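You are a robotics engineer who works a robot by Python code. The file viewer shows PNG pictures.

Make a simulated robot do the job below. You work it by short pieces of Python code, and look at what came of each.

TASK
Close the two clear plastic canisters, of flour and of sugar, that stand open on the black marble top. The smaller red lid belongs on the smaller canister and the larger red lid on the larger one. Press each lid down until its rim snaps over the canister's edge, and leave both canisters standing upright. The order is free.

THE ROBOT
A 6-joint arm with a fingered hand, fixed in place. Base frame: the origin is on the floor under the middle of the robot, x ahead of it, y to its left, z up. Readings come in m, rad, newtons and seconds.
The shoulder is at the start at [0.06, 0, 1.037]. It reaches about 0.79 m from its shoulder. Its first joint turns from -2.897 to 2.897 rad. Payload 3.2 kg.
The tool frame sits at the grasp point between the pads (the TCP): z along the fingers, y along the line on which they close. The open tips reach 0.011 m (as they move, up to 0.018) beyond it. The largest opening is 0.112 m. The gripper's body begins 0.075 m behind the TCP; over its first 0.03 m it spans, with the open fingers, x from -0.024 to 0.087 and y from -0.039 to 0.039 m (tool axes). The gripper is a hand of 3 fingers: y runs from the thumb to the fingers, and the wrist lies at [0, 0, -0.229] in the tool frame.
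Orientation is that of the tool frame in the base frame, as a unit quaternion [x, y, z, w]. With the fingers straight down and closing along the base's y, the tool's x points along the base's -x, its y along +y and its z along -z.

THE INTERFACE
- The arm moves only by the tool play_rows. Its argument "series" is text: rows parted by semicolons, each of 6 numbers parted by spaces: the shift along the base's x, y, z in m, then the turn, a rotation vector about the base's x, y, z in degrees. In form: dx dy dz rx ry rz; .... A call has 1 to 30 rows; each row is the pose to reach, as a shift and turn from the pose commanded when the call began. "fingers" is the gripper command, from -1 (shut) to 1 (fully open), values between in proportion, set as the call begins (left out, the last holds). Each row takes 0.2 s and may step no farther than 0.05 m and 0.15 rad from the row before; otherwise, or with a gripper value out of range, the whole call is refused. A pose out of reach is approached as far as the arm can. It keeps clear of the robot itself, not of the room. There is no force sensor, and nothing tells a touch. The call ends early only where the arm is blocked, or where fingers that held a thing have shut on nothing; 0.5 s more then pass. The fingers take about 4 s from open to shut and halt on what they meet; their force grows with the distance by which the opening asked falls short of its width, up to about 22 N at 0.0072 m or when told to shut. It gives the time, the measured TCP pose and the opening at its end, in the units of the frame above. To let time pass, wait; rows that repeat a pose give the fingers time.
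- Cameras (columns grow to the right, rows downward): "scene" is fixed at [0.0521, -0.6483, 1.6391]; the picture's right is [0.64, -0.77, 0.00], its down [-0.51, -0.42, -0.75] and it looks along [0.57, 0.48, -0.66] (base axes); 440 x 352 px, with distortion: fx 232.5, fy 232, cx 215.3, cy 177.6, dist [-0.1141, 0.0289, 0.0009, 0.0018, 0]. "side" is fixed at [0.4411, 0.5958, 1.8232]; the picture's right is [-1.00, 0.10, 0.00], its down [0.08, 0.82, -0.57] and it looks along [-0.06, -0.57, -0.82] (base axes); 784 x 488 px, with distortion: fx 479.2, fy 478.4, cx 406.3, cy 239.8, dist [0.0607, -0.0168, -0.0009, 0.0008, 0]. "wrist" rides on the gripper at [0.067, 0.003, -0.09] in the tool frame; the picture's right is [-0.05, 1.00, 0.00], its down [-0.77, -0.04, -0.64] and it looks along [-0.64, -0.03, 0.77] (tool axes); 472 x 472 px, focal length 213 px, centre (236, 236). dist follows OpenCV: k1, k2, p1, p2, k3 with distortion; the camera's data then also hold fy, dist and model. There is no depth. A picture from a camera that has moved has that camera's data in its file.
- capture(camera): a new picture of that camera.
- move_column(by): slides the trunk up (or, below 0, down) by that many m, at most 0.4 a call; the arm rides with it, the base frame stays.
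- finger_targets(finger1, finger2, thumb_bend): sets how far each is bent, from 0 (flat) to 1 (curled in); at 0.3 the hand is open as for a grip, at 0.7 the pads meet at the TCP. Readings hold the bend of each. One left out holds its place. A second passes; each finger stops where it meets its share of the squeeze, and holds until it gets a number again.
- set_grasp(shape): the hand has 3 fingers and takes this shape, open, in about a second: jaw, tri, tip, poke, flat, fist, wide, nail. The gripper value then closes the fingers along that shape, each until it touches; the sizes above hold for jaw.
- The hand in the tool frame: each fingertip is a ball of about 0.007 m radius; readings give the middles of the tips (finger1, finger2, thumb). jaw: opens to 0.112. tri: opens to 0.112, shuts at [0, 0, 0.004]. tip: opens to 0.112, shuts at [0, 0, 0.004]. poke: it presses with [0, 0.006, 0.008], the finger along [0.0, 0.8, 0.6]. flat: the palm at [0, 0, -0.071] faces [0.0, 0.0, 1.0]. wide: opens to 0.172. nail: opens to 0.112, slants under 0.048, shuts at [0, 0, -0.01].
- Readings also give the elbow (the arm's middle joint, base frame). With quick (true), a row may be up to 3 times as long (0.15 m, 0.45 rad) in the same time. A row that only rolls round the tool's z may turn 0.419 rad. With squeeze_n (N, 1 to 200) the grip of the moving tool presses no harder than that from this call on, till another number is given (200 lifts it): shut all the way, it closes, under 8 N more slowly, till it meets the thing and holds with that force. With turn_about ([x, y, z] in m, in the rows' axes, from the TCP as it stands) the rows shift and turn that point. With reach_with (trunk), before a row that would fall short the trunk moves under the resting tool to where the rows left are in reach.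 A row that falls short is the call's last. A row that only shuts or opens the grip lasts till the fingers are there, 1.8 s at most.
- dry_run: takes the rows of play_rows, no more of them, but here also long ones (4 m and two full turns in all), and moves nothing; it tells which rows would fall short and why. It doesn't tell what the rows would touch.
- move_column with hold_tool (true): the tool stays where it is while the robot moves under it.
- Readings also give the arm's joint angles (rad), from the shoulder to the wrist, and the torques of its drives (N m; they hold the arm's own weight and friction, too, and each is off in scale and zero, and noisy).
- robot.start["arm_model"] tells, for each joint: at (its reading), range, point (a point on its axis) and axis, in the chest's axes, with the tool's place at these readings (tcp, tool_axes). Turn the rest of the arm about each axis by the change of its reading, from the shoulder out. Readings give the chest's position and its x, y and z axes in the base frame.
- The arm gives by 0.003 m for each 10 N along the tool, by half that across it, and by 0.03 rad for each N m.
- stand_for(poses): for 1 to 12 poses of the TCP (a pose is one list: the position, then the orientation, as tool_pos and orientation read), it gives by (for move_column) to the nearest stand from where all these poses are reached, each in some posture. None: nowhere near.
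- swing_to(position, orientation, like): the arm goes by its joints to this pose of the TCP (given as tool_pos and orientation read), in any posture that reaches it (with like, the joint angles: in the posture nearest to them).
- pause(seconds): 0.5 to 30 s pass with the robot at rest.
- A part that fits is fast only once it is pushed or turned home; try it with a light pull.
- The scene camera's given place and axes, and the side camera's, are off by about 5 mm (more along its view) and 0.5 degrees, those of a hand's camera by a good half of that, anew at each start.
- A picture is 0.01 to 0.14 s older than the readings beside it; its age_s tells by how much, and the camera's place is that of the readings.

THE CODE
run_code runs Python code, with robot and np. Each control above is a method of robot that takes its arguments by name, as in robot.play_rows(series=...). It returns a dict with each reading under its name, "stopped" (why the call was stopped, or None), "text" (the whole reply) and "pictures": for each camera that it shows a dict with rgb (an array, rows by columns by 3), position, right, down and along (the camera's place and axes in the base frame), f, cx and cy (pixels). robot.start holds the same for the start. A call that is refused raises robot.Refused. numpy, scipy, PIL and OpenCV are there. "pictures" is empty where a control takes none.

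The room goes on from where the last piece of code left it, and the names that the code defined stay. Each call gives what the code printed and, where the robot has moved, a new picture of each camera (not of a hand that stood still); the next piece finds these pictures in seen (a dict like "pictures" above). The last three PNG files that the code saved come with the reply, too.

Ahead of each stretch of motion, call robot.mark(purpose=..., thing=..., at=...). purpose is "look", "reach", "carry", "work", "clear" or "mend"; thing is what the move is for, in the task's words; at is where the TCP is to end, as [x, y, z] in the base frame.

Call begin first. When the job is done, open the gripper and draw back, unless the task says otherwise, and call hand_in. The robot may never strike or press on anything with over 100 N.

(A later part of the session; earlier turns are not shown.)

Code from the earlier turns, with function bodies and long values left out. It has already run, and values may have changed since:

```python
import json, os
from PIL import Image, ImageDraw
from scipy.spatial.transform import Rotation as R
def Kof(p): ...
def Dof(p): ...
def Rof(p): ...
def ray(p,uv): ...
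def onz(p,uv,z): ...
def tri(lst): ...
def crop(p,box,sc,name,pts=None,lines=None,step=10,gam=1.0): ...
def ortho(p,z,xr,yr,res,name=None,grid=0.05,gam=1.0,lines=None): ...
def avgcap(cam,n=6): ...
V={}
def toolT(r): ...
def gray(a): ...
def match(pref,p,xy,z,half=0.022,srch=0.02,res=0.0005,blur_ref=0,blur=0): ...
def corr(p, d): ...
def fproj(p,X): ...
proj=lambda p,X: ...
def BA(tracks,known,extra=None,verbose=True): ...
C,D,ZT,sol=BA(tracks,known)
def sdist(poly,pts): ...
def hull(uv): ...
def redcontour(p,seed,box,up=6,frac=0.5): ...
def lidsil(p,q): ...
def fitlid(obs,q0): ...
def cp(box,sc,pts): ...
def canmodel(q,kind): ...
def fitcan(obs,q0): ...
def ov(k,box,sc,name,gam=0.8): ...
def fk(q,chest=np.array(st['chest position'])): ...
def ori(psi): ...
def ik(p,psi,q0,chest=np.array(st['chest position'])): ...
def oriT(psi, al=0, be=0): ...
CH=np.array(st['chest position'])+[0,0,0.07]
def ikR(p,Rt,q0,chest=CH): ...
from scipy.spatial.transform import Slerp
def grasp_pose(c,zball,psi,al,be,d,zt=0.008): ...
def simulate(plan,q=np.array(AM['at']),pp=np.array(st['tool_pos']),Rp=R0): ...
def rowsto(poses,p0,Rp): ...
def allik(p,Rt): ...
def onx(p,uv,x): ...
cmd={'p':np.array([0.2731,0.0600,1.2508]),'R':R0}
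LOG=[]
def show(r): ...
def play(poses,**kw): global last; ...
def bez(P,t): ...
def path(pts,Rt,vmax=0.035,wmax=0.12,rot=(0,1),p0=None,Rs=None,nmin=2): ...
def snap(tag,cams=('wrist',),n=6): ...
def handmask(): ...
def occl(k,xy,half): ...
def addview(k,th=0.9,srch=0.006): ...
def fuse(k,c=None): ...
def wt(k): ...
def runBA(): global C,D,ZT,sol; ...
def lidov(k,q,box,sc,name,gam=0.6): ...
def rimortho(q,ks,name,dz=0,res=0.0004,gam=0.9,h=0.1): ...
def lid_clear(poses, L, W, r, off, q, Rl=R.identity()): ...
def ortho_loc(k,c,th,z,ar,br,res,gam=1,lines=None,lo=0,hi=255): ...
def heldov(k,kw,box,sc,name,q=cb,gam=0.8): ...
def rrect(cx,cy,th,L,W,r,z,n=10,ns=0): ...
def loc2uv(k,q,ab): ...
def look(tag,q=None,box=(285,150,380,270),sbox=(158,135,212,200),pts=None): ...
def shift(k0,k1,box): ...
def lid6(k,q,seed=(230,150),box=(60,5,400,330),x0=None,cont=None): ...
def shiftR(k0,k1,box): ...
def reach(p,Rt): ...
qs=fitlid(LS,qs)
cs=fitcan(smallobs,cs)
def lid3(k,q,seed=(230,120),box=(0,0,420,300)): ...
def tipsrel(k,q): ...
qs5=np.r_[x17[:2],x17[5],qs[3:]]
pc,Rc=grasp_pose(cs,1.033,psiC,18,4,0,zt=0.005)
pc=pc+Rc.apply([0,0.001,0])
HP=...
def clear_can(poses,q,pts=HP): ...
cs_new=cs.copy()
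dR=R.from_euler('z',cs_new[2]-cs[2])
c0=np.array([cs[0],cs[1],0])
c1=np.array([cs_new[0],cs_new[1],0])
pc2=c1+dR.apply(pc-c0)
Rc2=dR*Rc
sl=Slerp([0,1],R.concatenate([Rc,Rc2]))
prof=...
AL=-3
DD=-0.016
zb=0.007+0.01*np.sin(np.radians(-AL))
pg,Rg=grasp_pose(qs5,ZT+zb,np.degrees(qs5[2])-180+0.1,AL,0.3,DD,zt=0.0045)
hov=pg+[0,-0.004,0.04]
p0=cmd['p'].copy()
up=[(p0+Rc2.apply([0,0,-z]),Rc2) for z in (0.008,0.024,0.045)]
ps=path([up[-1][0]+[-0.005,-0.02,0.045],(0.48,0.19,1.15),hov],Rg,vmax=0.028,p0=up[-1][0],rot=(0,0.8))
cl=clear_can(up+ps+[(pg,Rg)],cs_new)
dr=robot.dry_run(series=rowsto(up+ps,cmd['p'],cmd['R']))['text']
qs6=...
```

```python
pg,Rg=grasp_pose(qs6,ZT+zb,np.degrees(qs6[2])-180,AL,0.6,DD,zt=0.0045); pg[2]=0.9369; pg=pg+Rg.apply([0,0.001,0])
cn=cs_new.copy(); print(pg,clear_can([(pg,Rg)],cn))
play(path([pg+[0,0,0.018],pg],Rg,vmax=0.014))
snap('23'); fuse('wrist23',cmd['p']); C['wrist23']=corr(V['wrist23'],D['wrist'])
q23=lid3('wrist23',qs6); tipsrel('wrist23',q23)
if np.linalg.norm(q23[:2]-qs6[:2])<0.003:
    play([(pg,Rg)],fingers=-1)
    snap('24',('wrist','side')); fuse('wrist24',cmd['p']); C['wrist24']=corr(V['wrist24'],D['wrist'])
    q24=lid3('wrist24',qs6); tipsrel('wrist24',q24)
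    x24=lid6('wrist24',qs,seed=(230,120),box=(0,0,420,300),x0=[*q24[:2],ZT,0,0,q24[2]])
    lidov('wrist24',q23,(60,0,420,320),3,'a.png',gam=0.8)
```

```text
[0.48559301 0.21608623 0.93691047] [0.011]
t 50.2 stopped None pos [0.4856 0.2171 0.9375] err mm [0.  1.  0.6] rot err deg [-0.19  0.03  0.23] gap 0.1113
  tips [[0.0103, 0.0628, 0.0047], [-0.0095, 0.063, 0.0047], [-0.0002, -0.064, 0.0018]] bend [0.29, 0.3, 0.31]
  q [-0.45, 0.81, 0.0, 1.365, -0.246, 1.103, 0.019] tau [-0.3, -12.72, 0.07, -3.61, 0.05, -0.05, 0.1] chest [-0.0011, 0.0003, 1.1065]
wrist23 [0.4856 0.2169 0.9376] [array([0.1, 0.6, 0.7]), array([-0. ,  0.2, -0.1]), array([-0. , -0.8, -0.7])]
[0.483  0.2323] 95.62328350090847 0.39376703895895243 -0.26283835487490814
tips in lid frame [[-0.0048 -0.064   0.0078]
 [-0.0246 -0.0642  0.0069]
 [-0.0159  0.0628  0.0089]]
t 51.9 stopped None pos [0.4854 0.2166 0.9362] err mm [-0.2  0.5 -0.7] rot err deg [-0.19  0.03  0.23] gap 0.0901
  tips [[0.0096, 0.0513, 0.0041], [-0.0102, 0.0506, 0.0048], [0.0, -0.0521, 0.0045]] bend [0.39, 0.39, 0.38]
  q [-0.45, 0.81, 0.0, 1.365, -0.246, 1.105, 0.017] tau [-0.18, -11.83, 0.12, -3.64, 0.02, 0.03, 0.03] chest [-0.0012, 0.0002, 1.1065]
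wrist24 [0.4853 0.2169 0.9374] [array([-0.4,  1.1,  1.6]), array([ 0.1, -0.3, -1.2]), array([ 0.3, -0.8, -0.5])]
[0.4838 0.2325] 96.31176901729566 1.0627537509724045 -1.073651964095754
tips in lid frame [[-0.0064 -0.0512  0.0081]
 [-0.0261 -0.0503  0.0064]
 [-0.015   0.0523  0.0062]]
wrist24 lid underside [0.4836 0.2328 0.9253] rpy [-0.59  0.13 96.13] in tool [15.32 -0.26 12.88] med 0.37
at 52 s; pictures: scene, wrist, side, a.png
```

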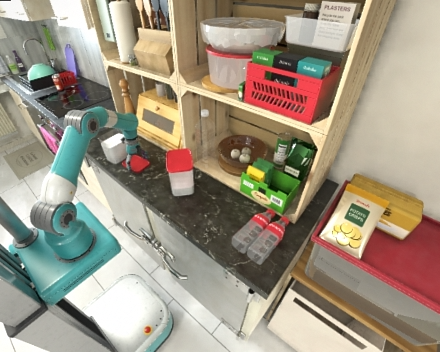

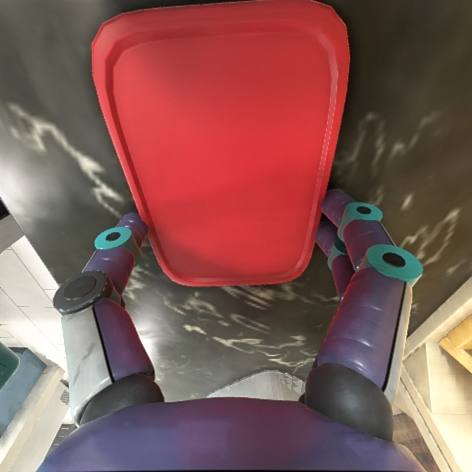

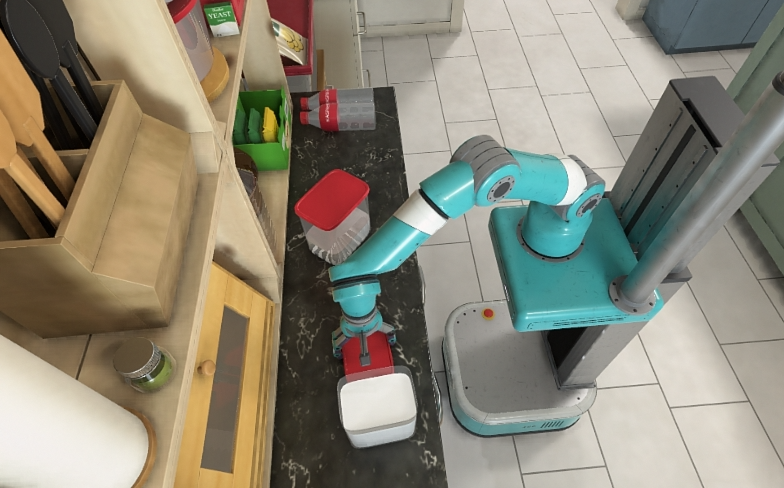

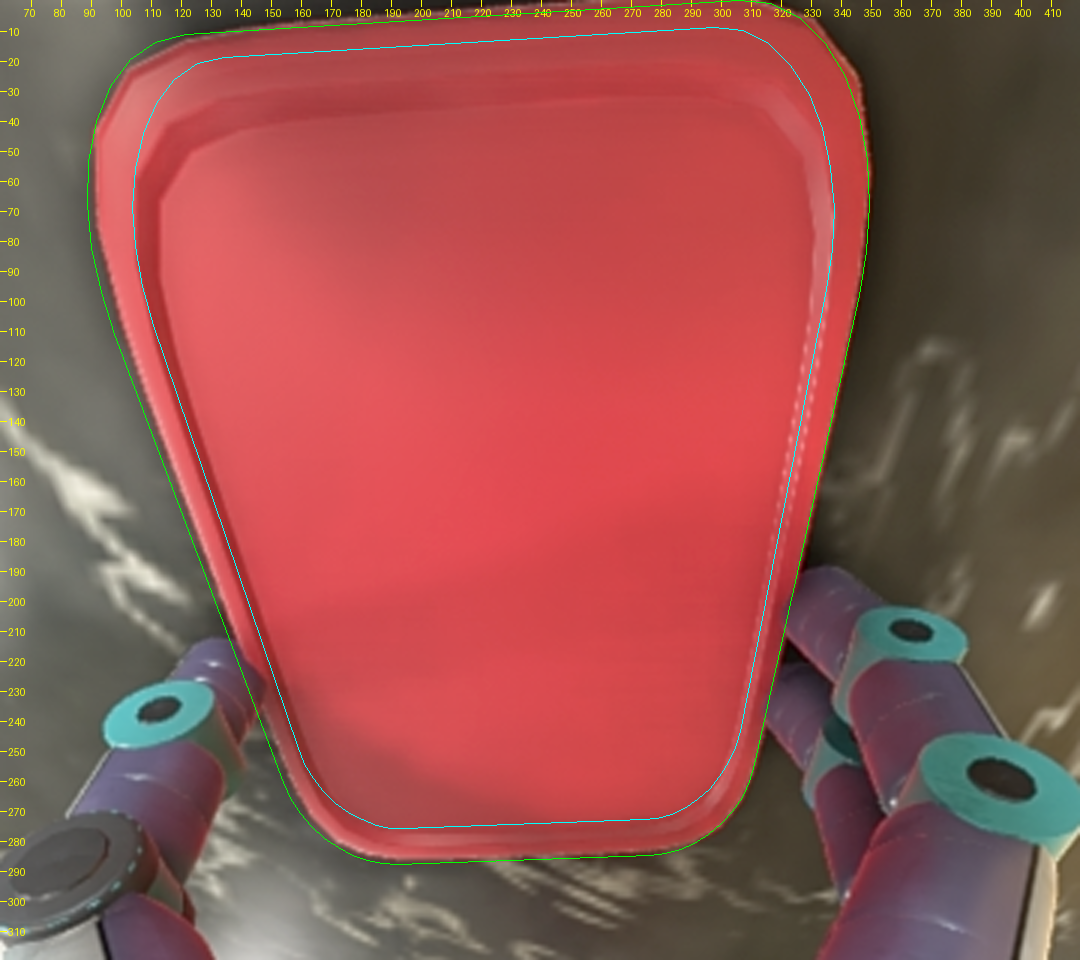

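```python
robot.mark(purpose='carry',thing='the smaller red lid onto the smaller canister',at=[0.449,0.355,1.066])
play([(pg+[0,-0.3*z,z],Rg) for z in (0.003,0.009,0.018,0.028)])
snap('25',('wrist',)); fuse('wrist25',cmd['p']); C['wrist25']=corr(V['wrist25'],D['wrist'])
x25=lid6('wrist25',qs,seed=(230,120),box=(0,0,420,300),x0=x24+[0,-0.008,0.028,0,0,0])
c24=redcontour(V['wrist24'],(230,120),(0,0,420,300),up=3,frac=0.4)[::4]
crop(V['wrist25'],(60,0,420,320),3,'a.png',pts=c24,step=20)
```

```text
t 53.1 stopped None pos [0.4853 0.2078 0.9645] err mm [-0.3  0.1 -0.4] rot err deg [-0.11 -0.04  0.23] gap 0.0888
  tips [[0.0096, 0.0513, 0.0041], [-0.0102, 0.0506, 0.0048], [0.0, -0.0521, 0.0045]] bend [0.39, 0.39, 0.38]
  q [-0.433, 0.752, 0.0, 1.363, -0.271, 1.175, -0.017] tau [-0.56, -11.79, 0.06, -3.93, -0.04, 0.08, 0.05] chest [-0.0011, 0.0002, 1.1065]
wrist25 [0.4857 0.2077 0.9651] [array([ 0.6, -0. ,  0.8]), array([-0.4,  0.1, -0.6]), array([-0.1, -0. , -0.2])]
wrist25 lid underside [0.4841 0.2235 0.9526] rpy [-1.04  0.9  96.  ] in tool [15.21 -0.18 13.33] med 0.41
at 53 s; pictures: scene, wrist, side, a.png
```

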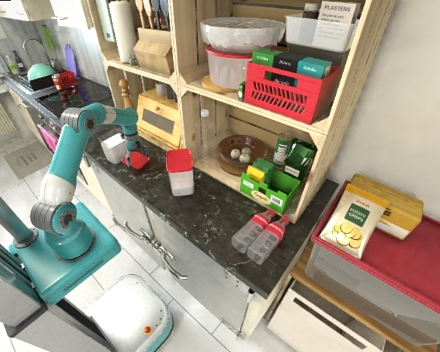

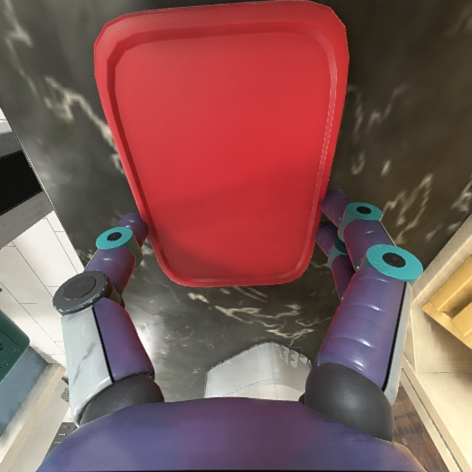

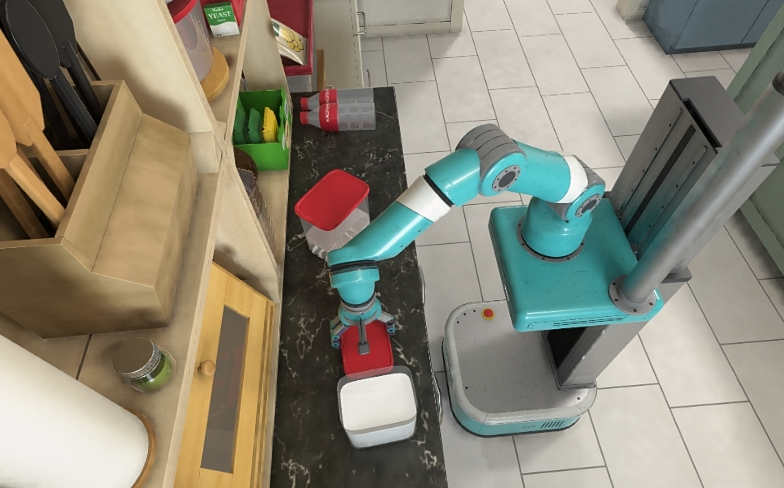

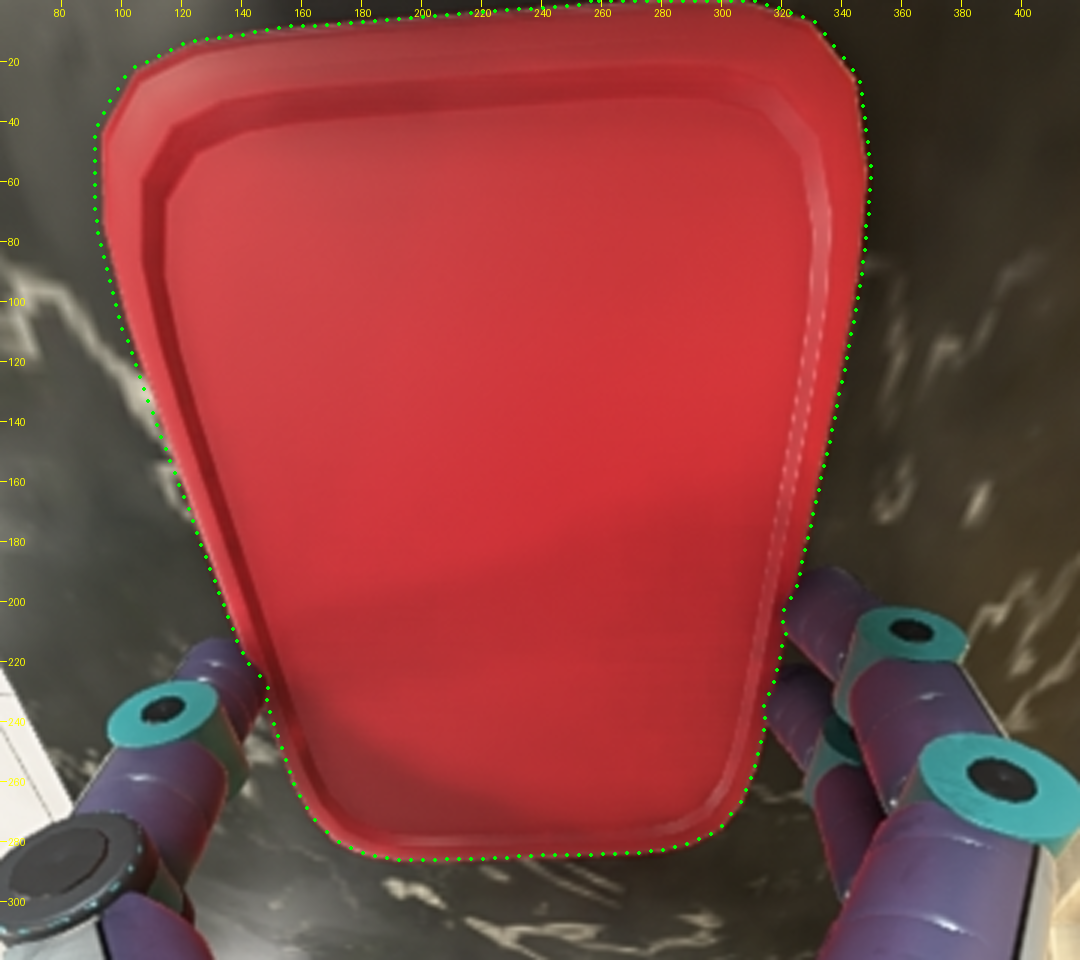

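```python
def inhand(k,x,bias=(-0.3,0.1)):
    p,Rf=V[k]['fused']; e=x[3:].copy(); e[:2]-=np.radians(bias)
    return Rf.inv().apply(x[:3]-p),Rf.inv()*R.from_euler('xyz',e)
oL,RL=inhand('wrist25',x25)
uS=np.array([np.cos(cn[2]),np.sin(cn[2]),0]); vS=np.array([np.sin(cn[2]),-np.cos(cn[2]),0])
def tool_for(a,b,z,yaw=None,pitch=0,roll=0):
    Rl=R.from_euler('xyz',[np.radians(roll),np.radians(pitch),cn[2] if yaw is None else yaw]); Rt=Rl*RL.inv()
    return np.array([cn[0],cn[1],z])+a*uS+b*vS-Rt.apply(oL),Rt
ZR=ZT+cn[6]; print('rim',ZR)
for a,b,z in ((0,0,-0.004),(0,0,0.004),(-0.007,0,0.006),(-0.012,0.02,0.014)): print(reach(*tool_for(a,b,ZR+z)))
s1=tool_for(-0.010,0.020,ZR+0.014)
p0=cmd['p']
ps=path([p0+[-0.002,-0.015,0.10],(0.455,0.215,1.125),s1[0]],s1[1],vmax=0.026,wmax=0.11,rot=(0.12,0.97))
cl=lid_clear(ps,0.127,0.092,0.0215,oL,cn,RL)
for o in cl: print(o)
lp=RL.apply(rrect(0,0,0,0.127,0.092,0.0215,0,ns=3))+oL
cc=clear_can(ps,cn,np.vstack([lp,HP]))+0.007; print(cc)
dr=robot.dry_run(series=rowsto(ps+[tool_for(0,0,ZR+0.004)],cmd['p'],cmd['R']))['text']; print(dr)
if dr.startswith('every') and cc.min()>0.011:
    play(ps)
    snap('26',('wrist','side','scene')); fuse('wrist26',cmd['p']); C['wrist26']=corr(V['wrist26'],D['wrist'])
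    x26=lid6('wrist26',qs,seed=(230,120),box=(0,0,420,300),x0=[*(cmd['p']+cmd['R'].apply(oL)),0,0,cn[2]])
    print('lid a,b,z',(x26[:3]-[cn[0],cn[1],ZR])@np.c_[uS,vS,[0,0,1]])
    ortho_loc('wrist26',cn,cn[2],ZR,(-0.075,0.085),(-0.075,0.085),0.00016,lines=[(rrect(*cn[:6],0,ns=12),'lime')],hi=220,gam=0.8).save('a.png')
```

```text
rim 1.0577904006646293
0.5489453043896249
0.5517398977851858
0.5473464471833596
0.5352497950636029
([0.485, 0.206, 0.975], 0.476, None)
([0.484, 0.204, 0.995], 0.479, None)
([0.482, 0.204, 1.012], 0.48, None)
([0.481, 0.204, 1.026], 0.482, None)
([0.478, 0.205, 1.039], 0.484, None)
([0.476, 0.208, 1.051], 0.486, None)
([0.473, 0.212, 1.062], 0.488, None)
([0.47, 0.216, 1.072], 0.491, 0.001)
([0.467, 0.223, 1.08], 0.493, 0.009)
([0.463, 0.23, 1.086], 0.496, 0.016)
([0.46, 0.239, 1.091], 0.5, 0.021)
([0.457, 0.25, 1.095], 0.503, 0.025)
([0.454, 0.262, 1.097], 0.508, 0.026)
([0.45, 0.276, 1.097], 0.513, 0.027)
([0.447, 0.292, 1.095], 0.518, 0.025)
([0.444, 0.309, 1.092], 0.525, 0.021)
([0.442, 0.324, 1.087], 0.532, 0.017)
([0.441, 0.334, 1.084], 0.535, 0.014)
[0.027 0.029 0.028 0.025 0.023 0.019 0.016 0.012 0.012 0.016 0.021 0.025
 0.026 0.027 0.025 0.021 0.017 0.014]
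every row is in reach
fingertips at the last pose, as now bent (base frame): [[0.464, 0.305, 1.07], [0.444, 0.303, 1.069], [0.445, 0.407, 1.07]]
t 57.2 stopped None pos [0.4421 0.3345 1.0852] err mm [1.2 0.5 1.1] rot err deg [-0.13 -0.12  0.21] gap 0.087
  tips [[0.0104, 0.0505, 0.0058], [-0.0097, 0.0496, 0.0043], [0.0002, -0.0529, 0.0036]] bend [0.39, 0.39, 0.39]
  q [-0.738, 0.778, 0.0, 0.85, -0.585, 1.759, 1.684] tau [-0.13, -12.98, 0.09, -3.78, 0.04, -0.11, 0.09] chest [-0.0011, 0.0002, 1.1065]
wrist26 [0.4418 0.3342 1.0849] [array([ 0.5, -0.2,  0.4]), array([0.3, 0.3, 0.3]), array([-0.8, -0.2, -0.8])]
wrist26 lid underside [0.4578 0.3365 1.0727] rpy [0.03 0.65 5.14] in tool [15.36 -0.94 13.22] med 0.45
lid a,b,z [-0.00898861  0.01914405  0.01491755]
at 57 s; pictures: scene, wrist, side, a.png
```

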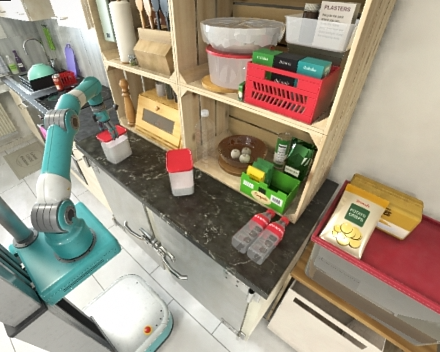

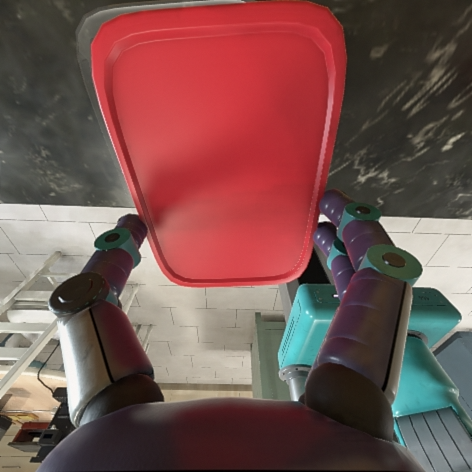

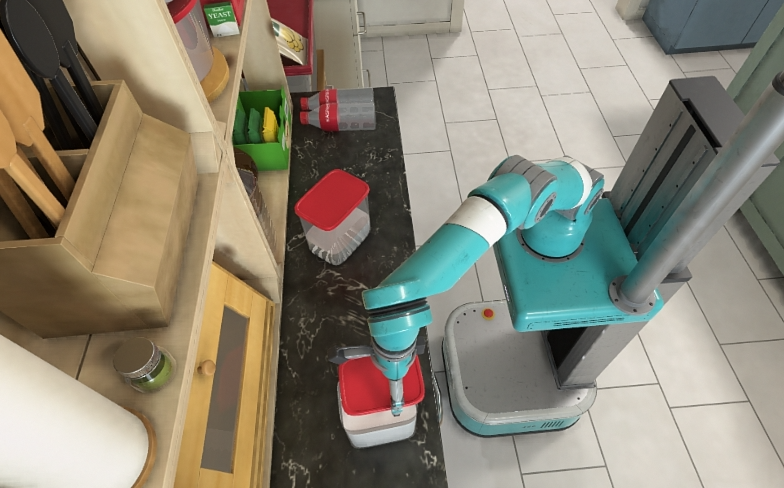

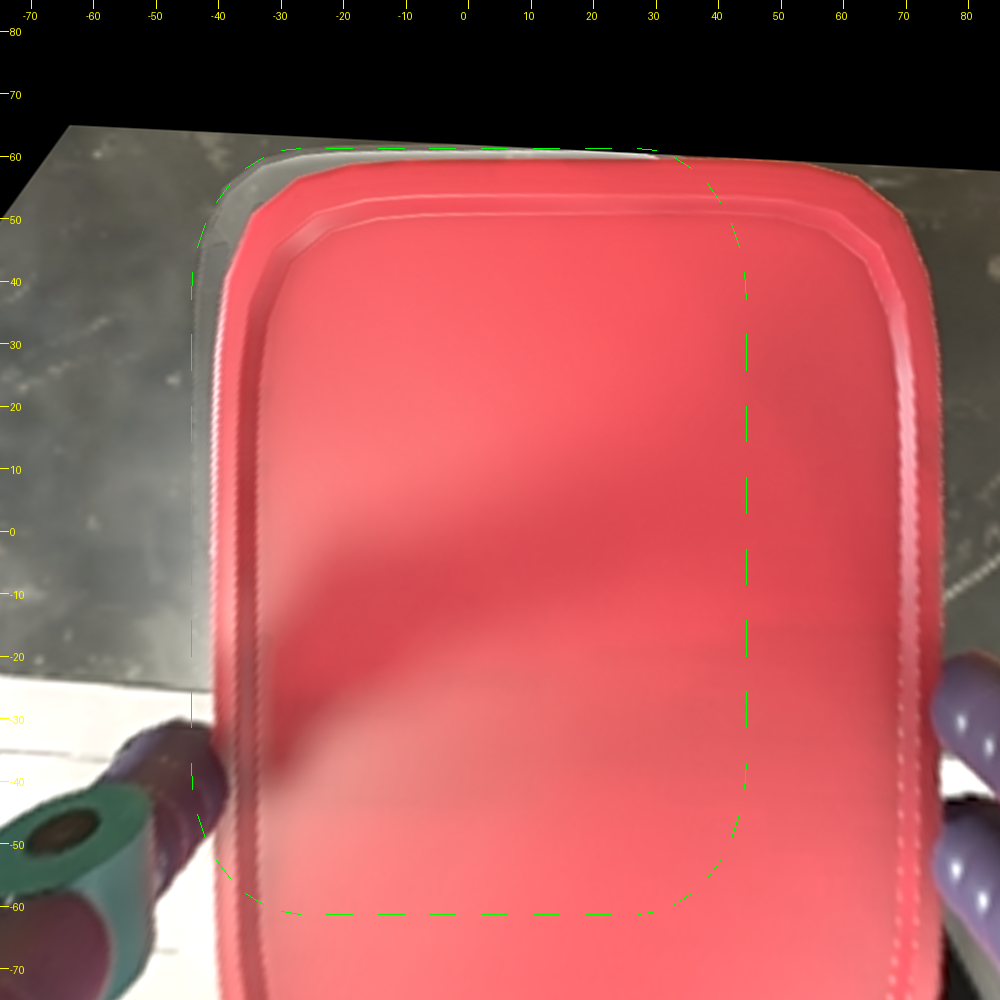

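```python
dRp=R.from_rotvec(np.radians(0.4)*vS)*R.from_euler('z',-0.1,degrees=True)
Lc=cmd['p']+cmd['R'].apply(oL); RS=dRp*cmd['R']
print('far end up mm',1000*dRp.apply(0.063*uS)[2])
Lt=Lc+0.0088*uS-0.0189*vS+[0,0,-0.0149]
pS=Lt-RS.apply(oL); print(pS,reach(pS,RS))
ps=path([pS+[0,0,0.012],pS+[0,0,0.009],pS+[0,0,0.003]],RS,vmax=0.008)
play(ps+[(pS+[0,0,z],RS) for z in (0.0005,-0.002,-0.004,-0.006)])
def lookS(tag):
    snap(tag,('wrist','side','scene')); fuse('wrist'+tag); C['wrist'+tag]=corr(V['wrist'+tag],D['wrist'])
    x=lid6('wrist'+tag,qs,seed=(230,120),box=(0,0,420,310),x0=[cn[0],cn[1],ZR-0.004,0,0,cn[2]])
    print('lid a,b,z mm',np.round(1000*(x[:3]-[cn[0],cn[1],ZR])@np.c_[uS,vS,[0,0,1]],1))
    crop(V['wrist'+tag],(60,0,420,320),3,'a.png',pts=c24,step=20)
    crop(V['side'+tag],(325,345,435,460),9,'b.png',gam=0.8)
    print('can base px',shift('side22','side'+tag,(342,434,412,454)))
    return x
x27=lookS('27')
```

```text
far end up mm 0.4398187288884958
[0.44795691 0.35362392 1.06910481] 0.5472136845896464
t 59.1 stopped None pos [0.448  0.3534 1.0661] err mm [ 0.  -0.2  3. ] rot err deg [ 0.08 -0.06  0.33] gap 0.087
  tips [[0.0104, 0.0505, 0.0058], [-0.0097, 0.0496, 0.0043], [0.0002, -0.0529, 0.0036]] bend [0.39, 0.39, 0.39]
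  q [-0.757, 0.88, 0.0, 0.73, -0.593, 1.777, 1.695] tau [-0.24, -11.73, 0.13, -3.04, 0.28, 0.12, 0.1] chest [-0.0011, 0.0002, 1.1065]
wrist27 [0.449  0.3533 1.0658] [array([ 1. , -0.1, -0.3]), array([-1. ,  0.1,  0.3])]
wrist27 lid underside [0.4654 0.3555 1.0542] rpy [0.17 0.17 5.1 ] in tool [15.62 -0.81 12.86] med 0.49
lid a,b,z mm [ 0.2  0.8 -3.6]
can base px (array([0.09, 0.13]), 0.999)
at 59 s; pictures: scene, wrist, side, a.png, b.png
```

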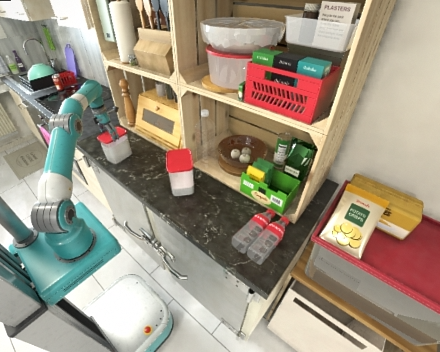

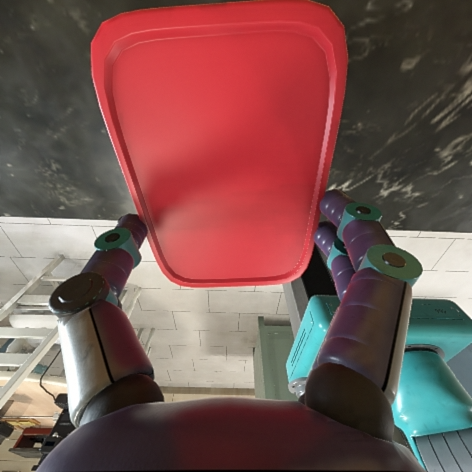

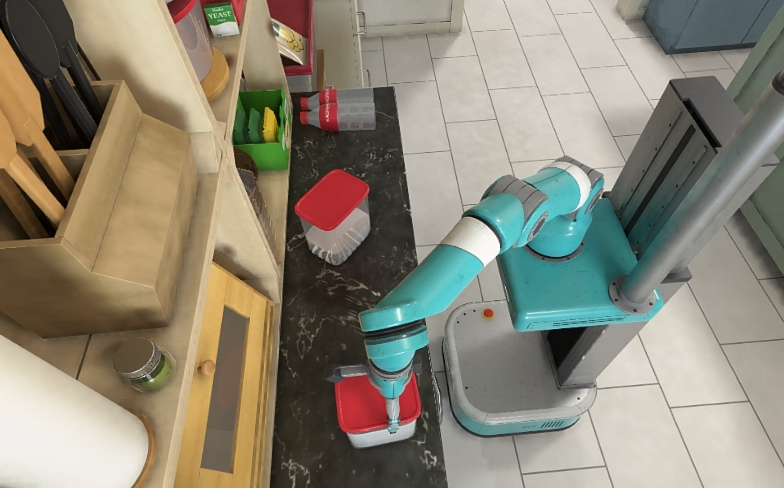

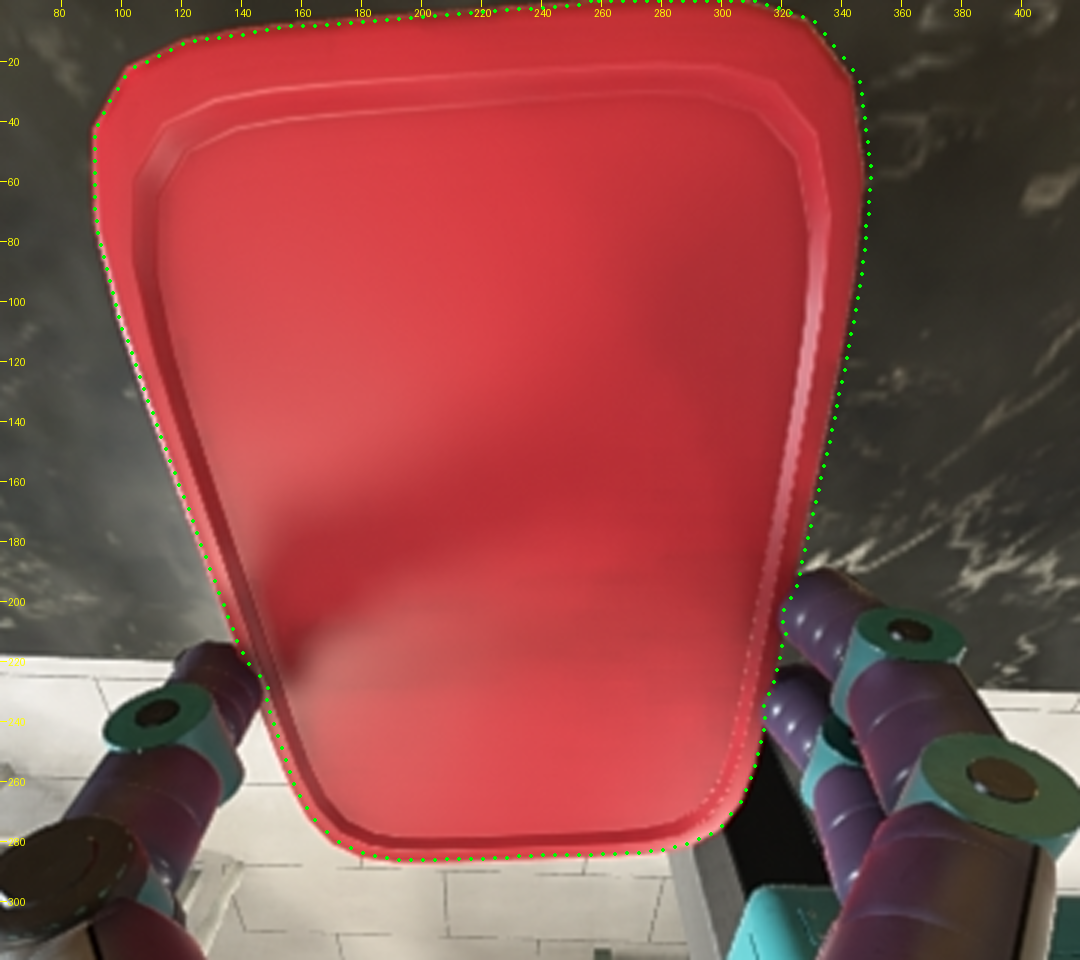

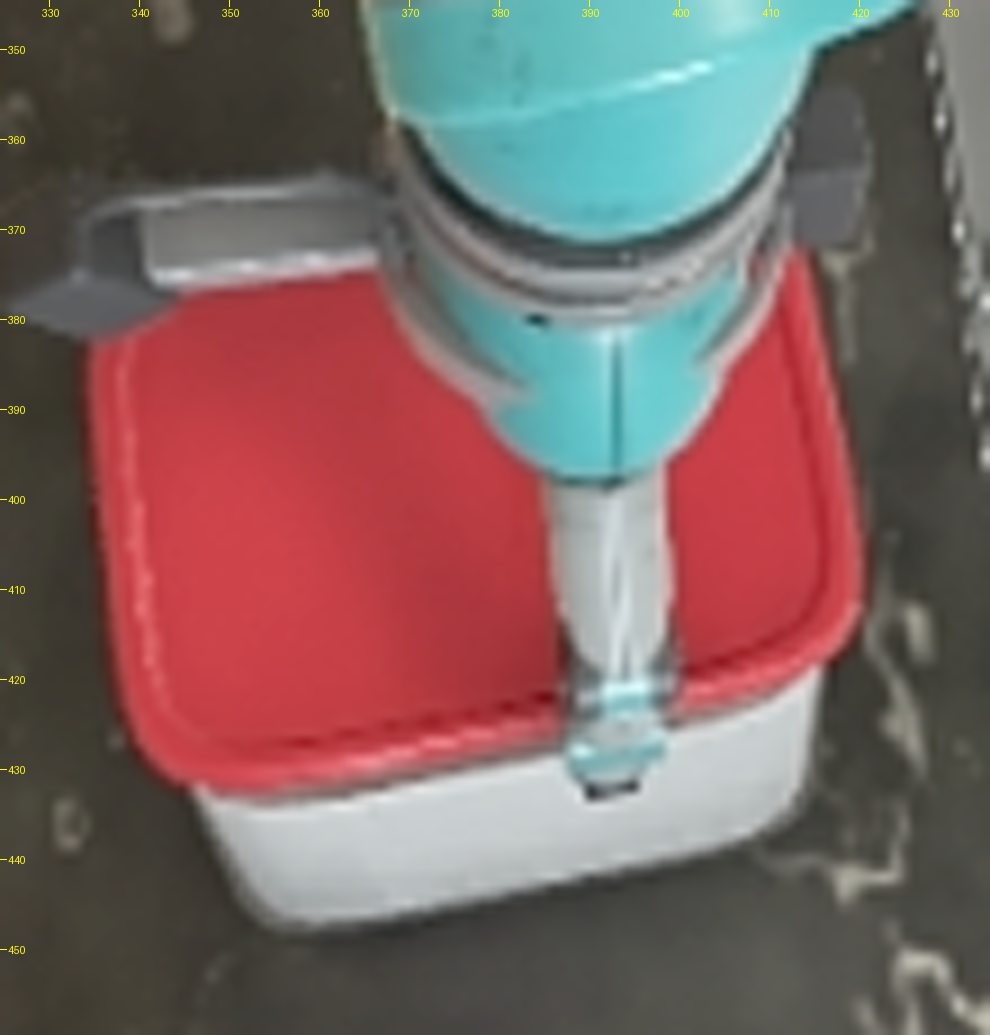

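```python
robot.mark(purpose='work',thing='press the smaller red lid home',at=(pS+[0,0,-0.008]).round(3).tolist())
play([(pS+[0,0,z],RS) for z in (-0.008,-0.0105,-0.013,-0.015,-0.017,-0.0183)])
x28=lookS('28')
BX=((330,386,346,428),(334,420,384,438),(402,400,426,428))
print([shiftR('side27','side28',b) for b in BX],shiftR('scene27','scene28',(94,132,130,148)))
print('px/mm up',proj(C['side0'],[0.5,0.4,1.056])-proj(C['side0'],[0.5,0.4,1.055]),proj(C['scene0'],[0.46,0.33,1.056])-proj(C['scene0'],[0.46,0.33,1.055]))
for c_,r_ in LOG[-2:]: print('fk',np.round(fk(r_['joint angles'],CH)[0],4),np.round(c_['p'],4))
```

```text
t 60.6 stopped None pos [0.4472 0.3527 1.0604] err mm [-0.8 -0.9  9.6] rot err deg [ 0.21 -0.52  0.22] gap 0.0864
  tips [[0.0104, 0.0505, 0.0058], [-0.0097, 0.0496, 0.0043], [0.0002, -0.0529, 0.0036]] bend [0.39, 0.39, 0.4]
  q [-0.759, 0.866, 0.0, 0.778, -0.574, 1.723, 1.721] tau [-0.65, -3.01, 0.06, 2.15, 0.56, 0.99, 0.08] chest [-0.0014, -0.0008, 1.1058]
wrist28 [0.4477 0.3528 1.0603] [array([ 0.5,  0.1, -0.1]), array([-0.5, -0.1,  0.1])]
wrist28 lid underside [0.4644 0.3554 1.0519] rpy [-0.05  0.29  5.18] in tool [16.22 -1.17  9.72] med 0.57
lid a,b,z mm [-0.7  0.9 -5.9]
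can base px (array([0.59, 0.03]), 0.999)
[array([0.56, 0.28]), array([ 0.44, -0.08]), array([ 0.33, -0.21])] [0.04 0.5 ]
px/mm up [[-0.05837445 -0.17198907]] [[-0.05591148 -0.17662136]]
fk [0.4483 0.3545 1.0641] [0.448  0.3536 1.0631]
fk [0.4482 0.3543 1.0588] [0.448  0.3536 1.0508]
at 61 s; pictures: scene, wrist, side, a.png, b.png
```

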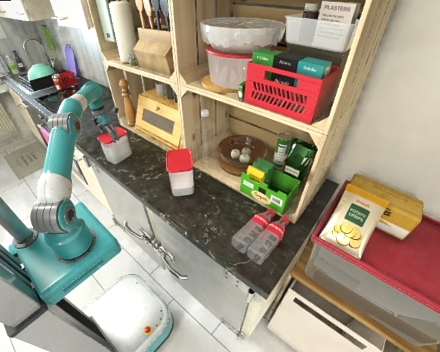

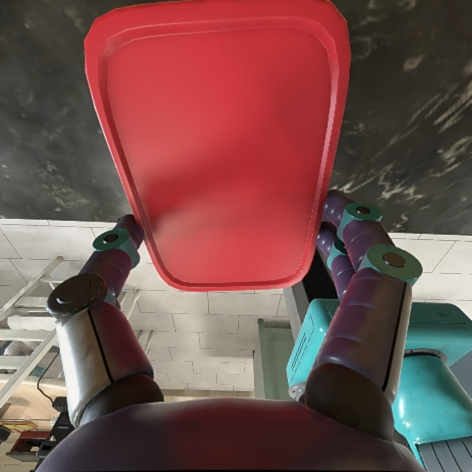

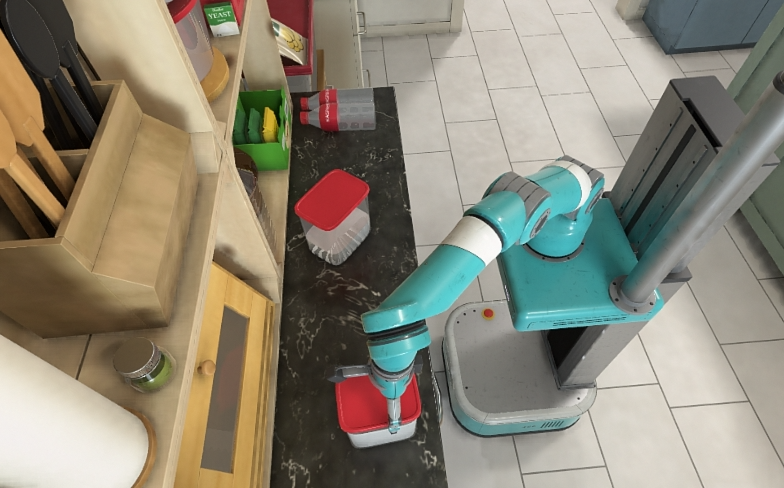

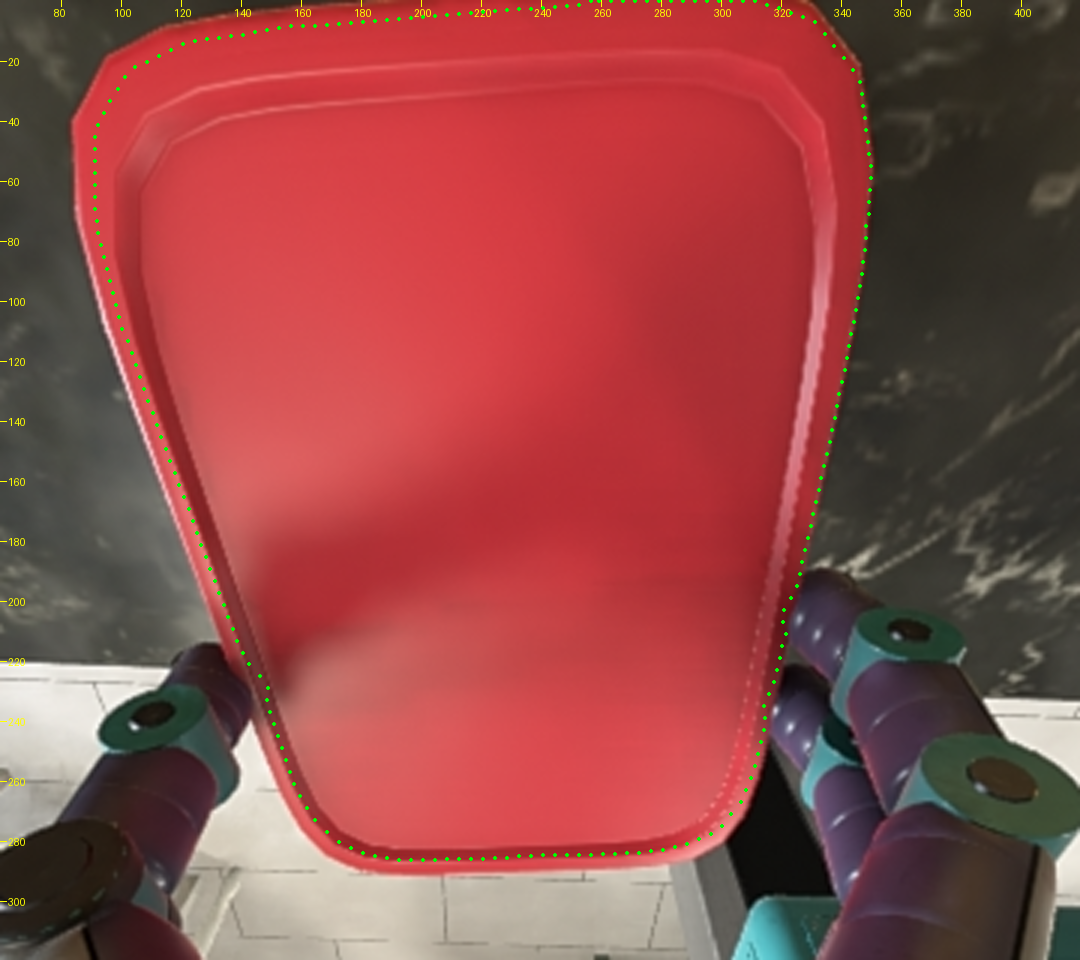

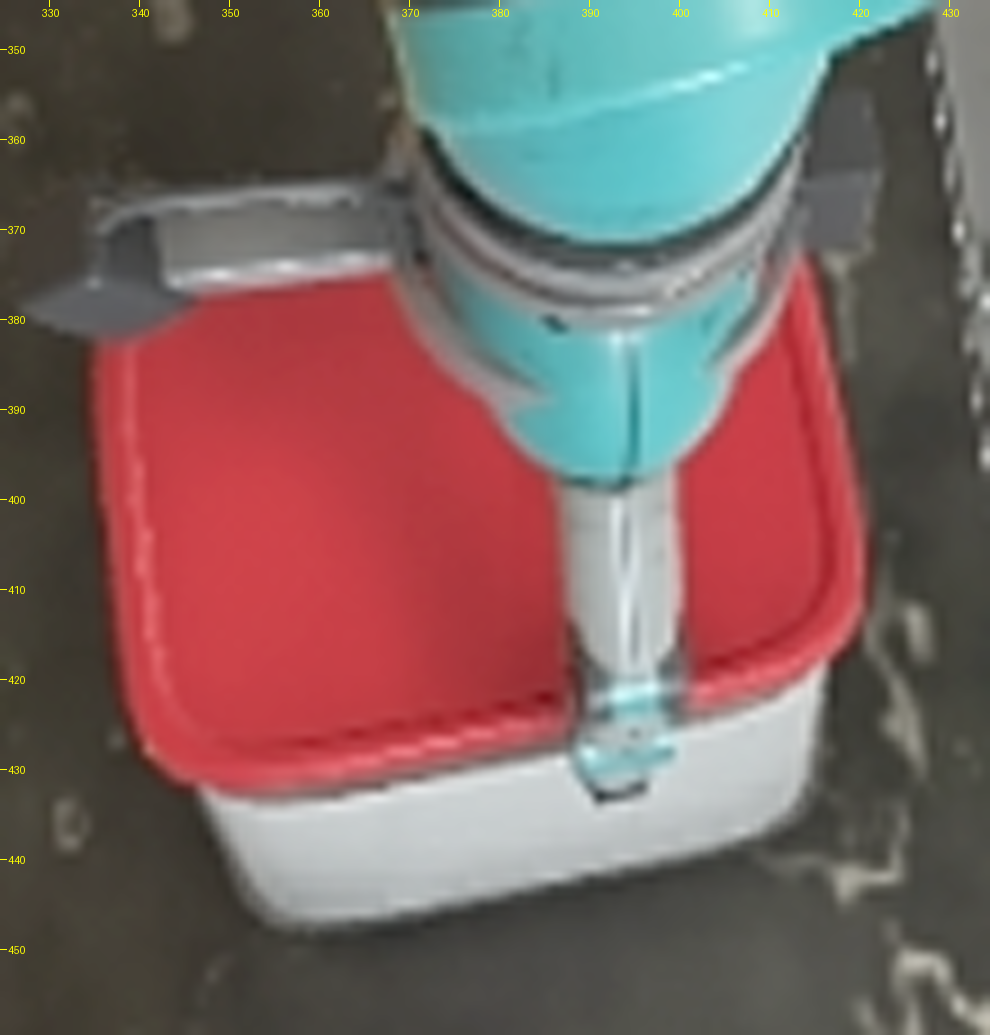

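```python
robot.mark(purpose='work',thing='check the smaller red lid with a light pull',at=pS.round(3).tolist())
play([(pS+[0,0,z],RS) for z in (-0.014,-0.009,-0.005,-0.002,0.0)])
x29=lookS('29')
print('lid',[shiftR('side28','side29',b) for b in BX],shiftR('scene28','scene29',(94,132,130,148)))
print('base',shift('side28','side29',(342,436,412,454)),shift('side28','side29',(342,436,370,454)),shift('side28','side29',(400,426,420,446)),shift('scene28','scene29',(102,150,136,168)))
print('px/mm up',proj(C['side0'],[0.47,0.4,0.931])-proj(C['side0'],[0.47,0.4,0.93]),proj(C['scene0'],[0.46,0.31,0.931])-proj(C['scene0'],[0.46,0.31,0.93]))
crop(V['scene28'],(90,115,145,175),10,'t1.png');crop(V['scene29'],(90,115,145,175),10,'t2.png')
Image.fromarray(np.hstack([np.array(Image.open(f)) for f in ('t1.png','t2.png')])).save('c.png'); os.remove('t1.png'); os.remove('t2.png')
```

```text
t 61.9 stopped None pos [0.4492 0.3527 1.0665] err mm [ 1.2 -0.9 -2.6] rot err deg [0.07 0.05 0.33] gap 0.0864
  tips [[0.0104, 0.0505, 0.0058], [-0.0097, 0.0496, 0.0043], [0.0002, -0.0529, 0.0036]] bend [0.39, 0.39, 0.4]
  q [-0.757, 0.881, 0.0, 0.717, -0.602, 1.794, 1.686] tau [-0.05, -16.79, 0.08, -5.43, -0.01, -0.14, 0.1] chest [0.0006, 0.0011, 1.1068]
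wrist29 [0.4494 0.3529 1.0666] [array([0.2, 0.2, 0.1]), array([-0.2, -0.2, -0.1])]
wrist29 lid underside [0.4653 0.3554 1.0542] rpy [0.25 3.46 5.21] in tool [15.14 -1.14 13.46] med 0.41
lid a,b,z mm [ 0.1  0.9 -3.5]
can base px (array([2.95, 0.38]), 0.996)
lid [array([-0.14,  0.48]), array([-0.26,  0.66]), array([-0.18, -0.07])] [-0.19 -0.96]
base (array([2.47, 0.3 ]), 0.997) (array([2.67, 0.46]), 0.996) (array([2.95, 0.05]), 0.986) (array([-0.92, -0.08]), 0.996)
px/mm up [[-0.02859407 -0.13496772]] [[-0.04966875 -0.1551539 ]]
at 62 s; pictures: scene, wrist, side, a.png, b.png, c.png
```

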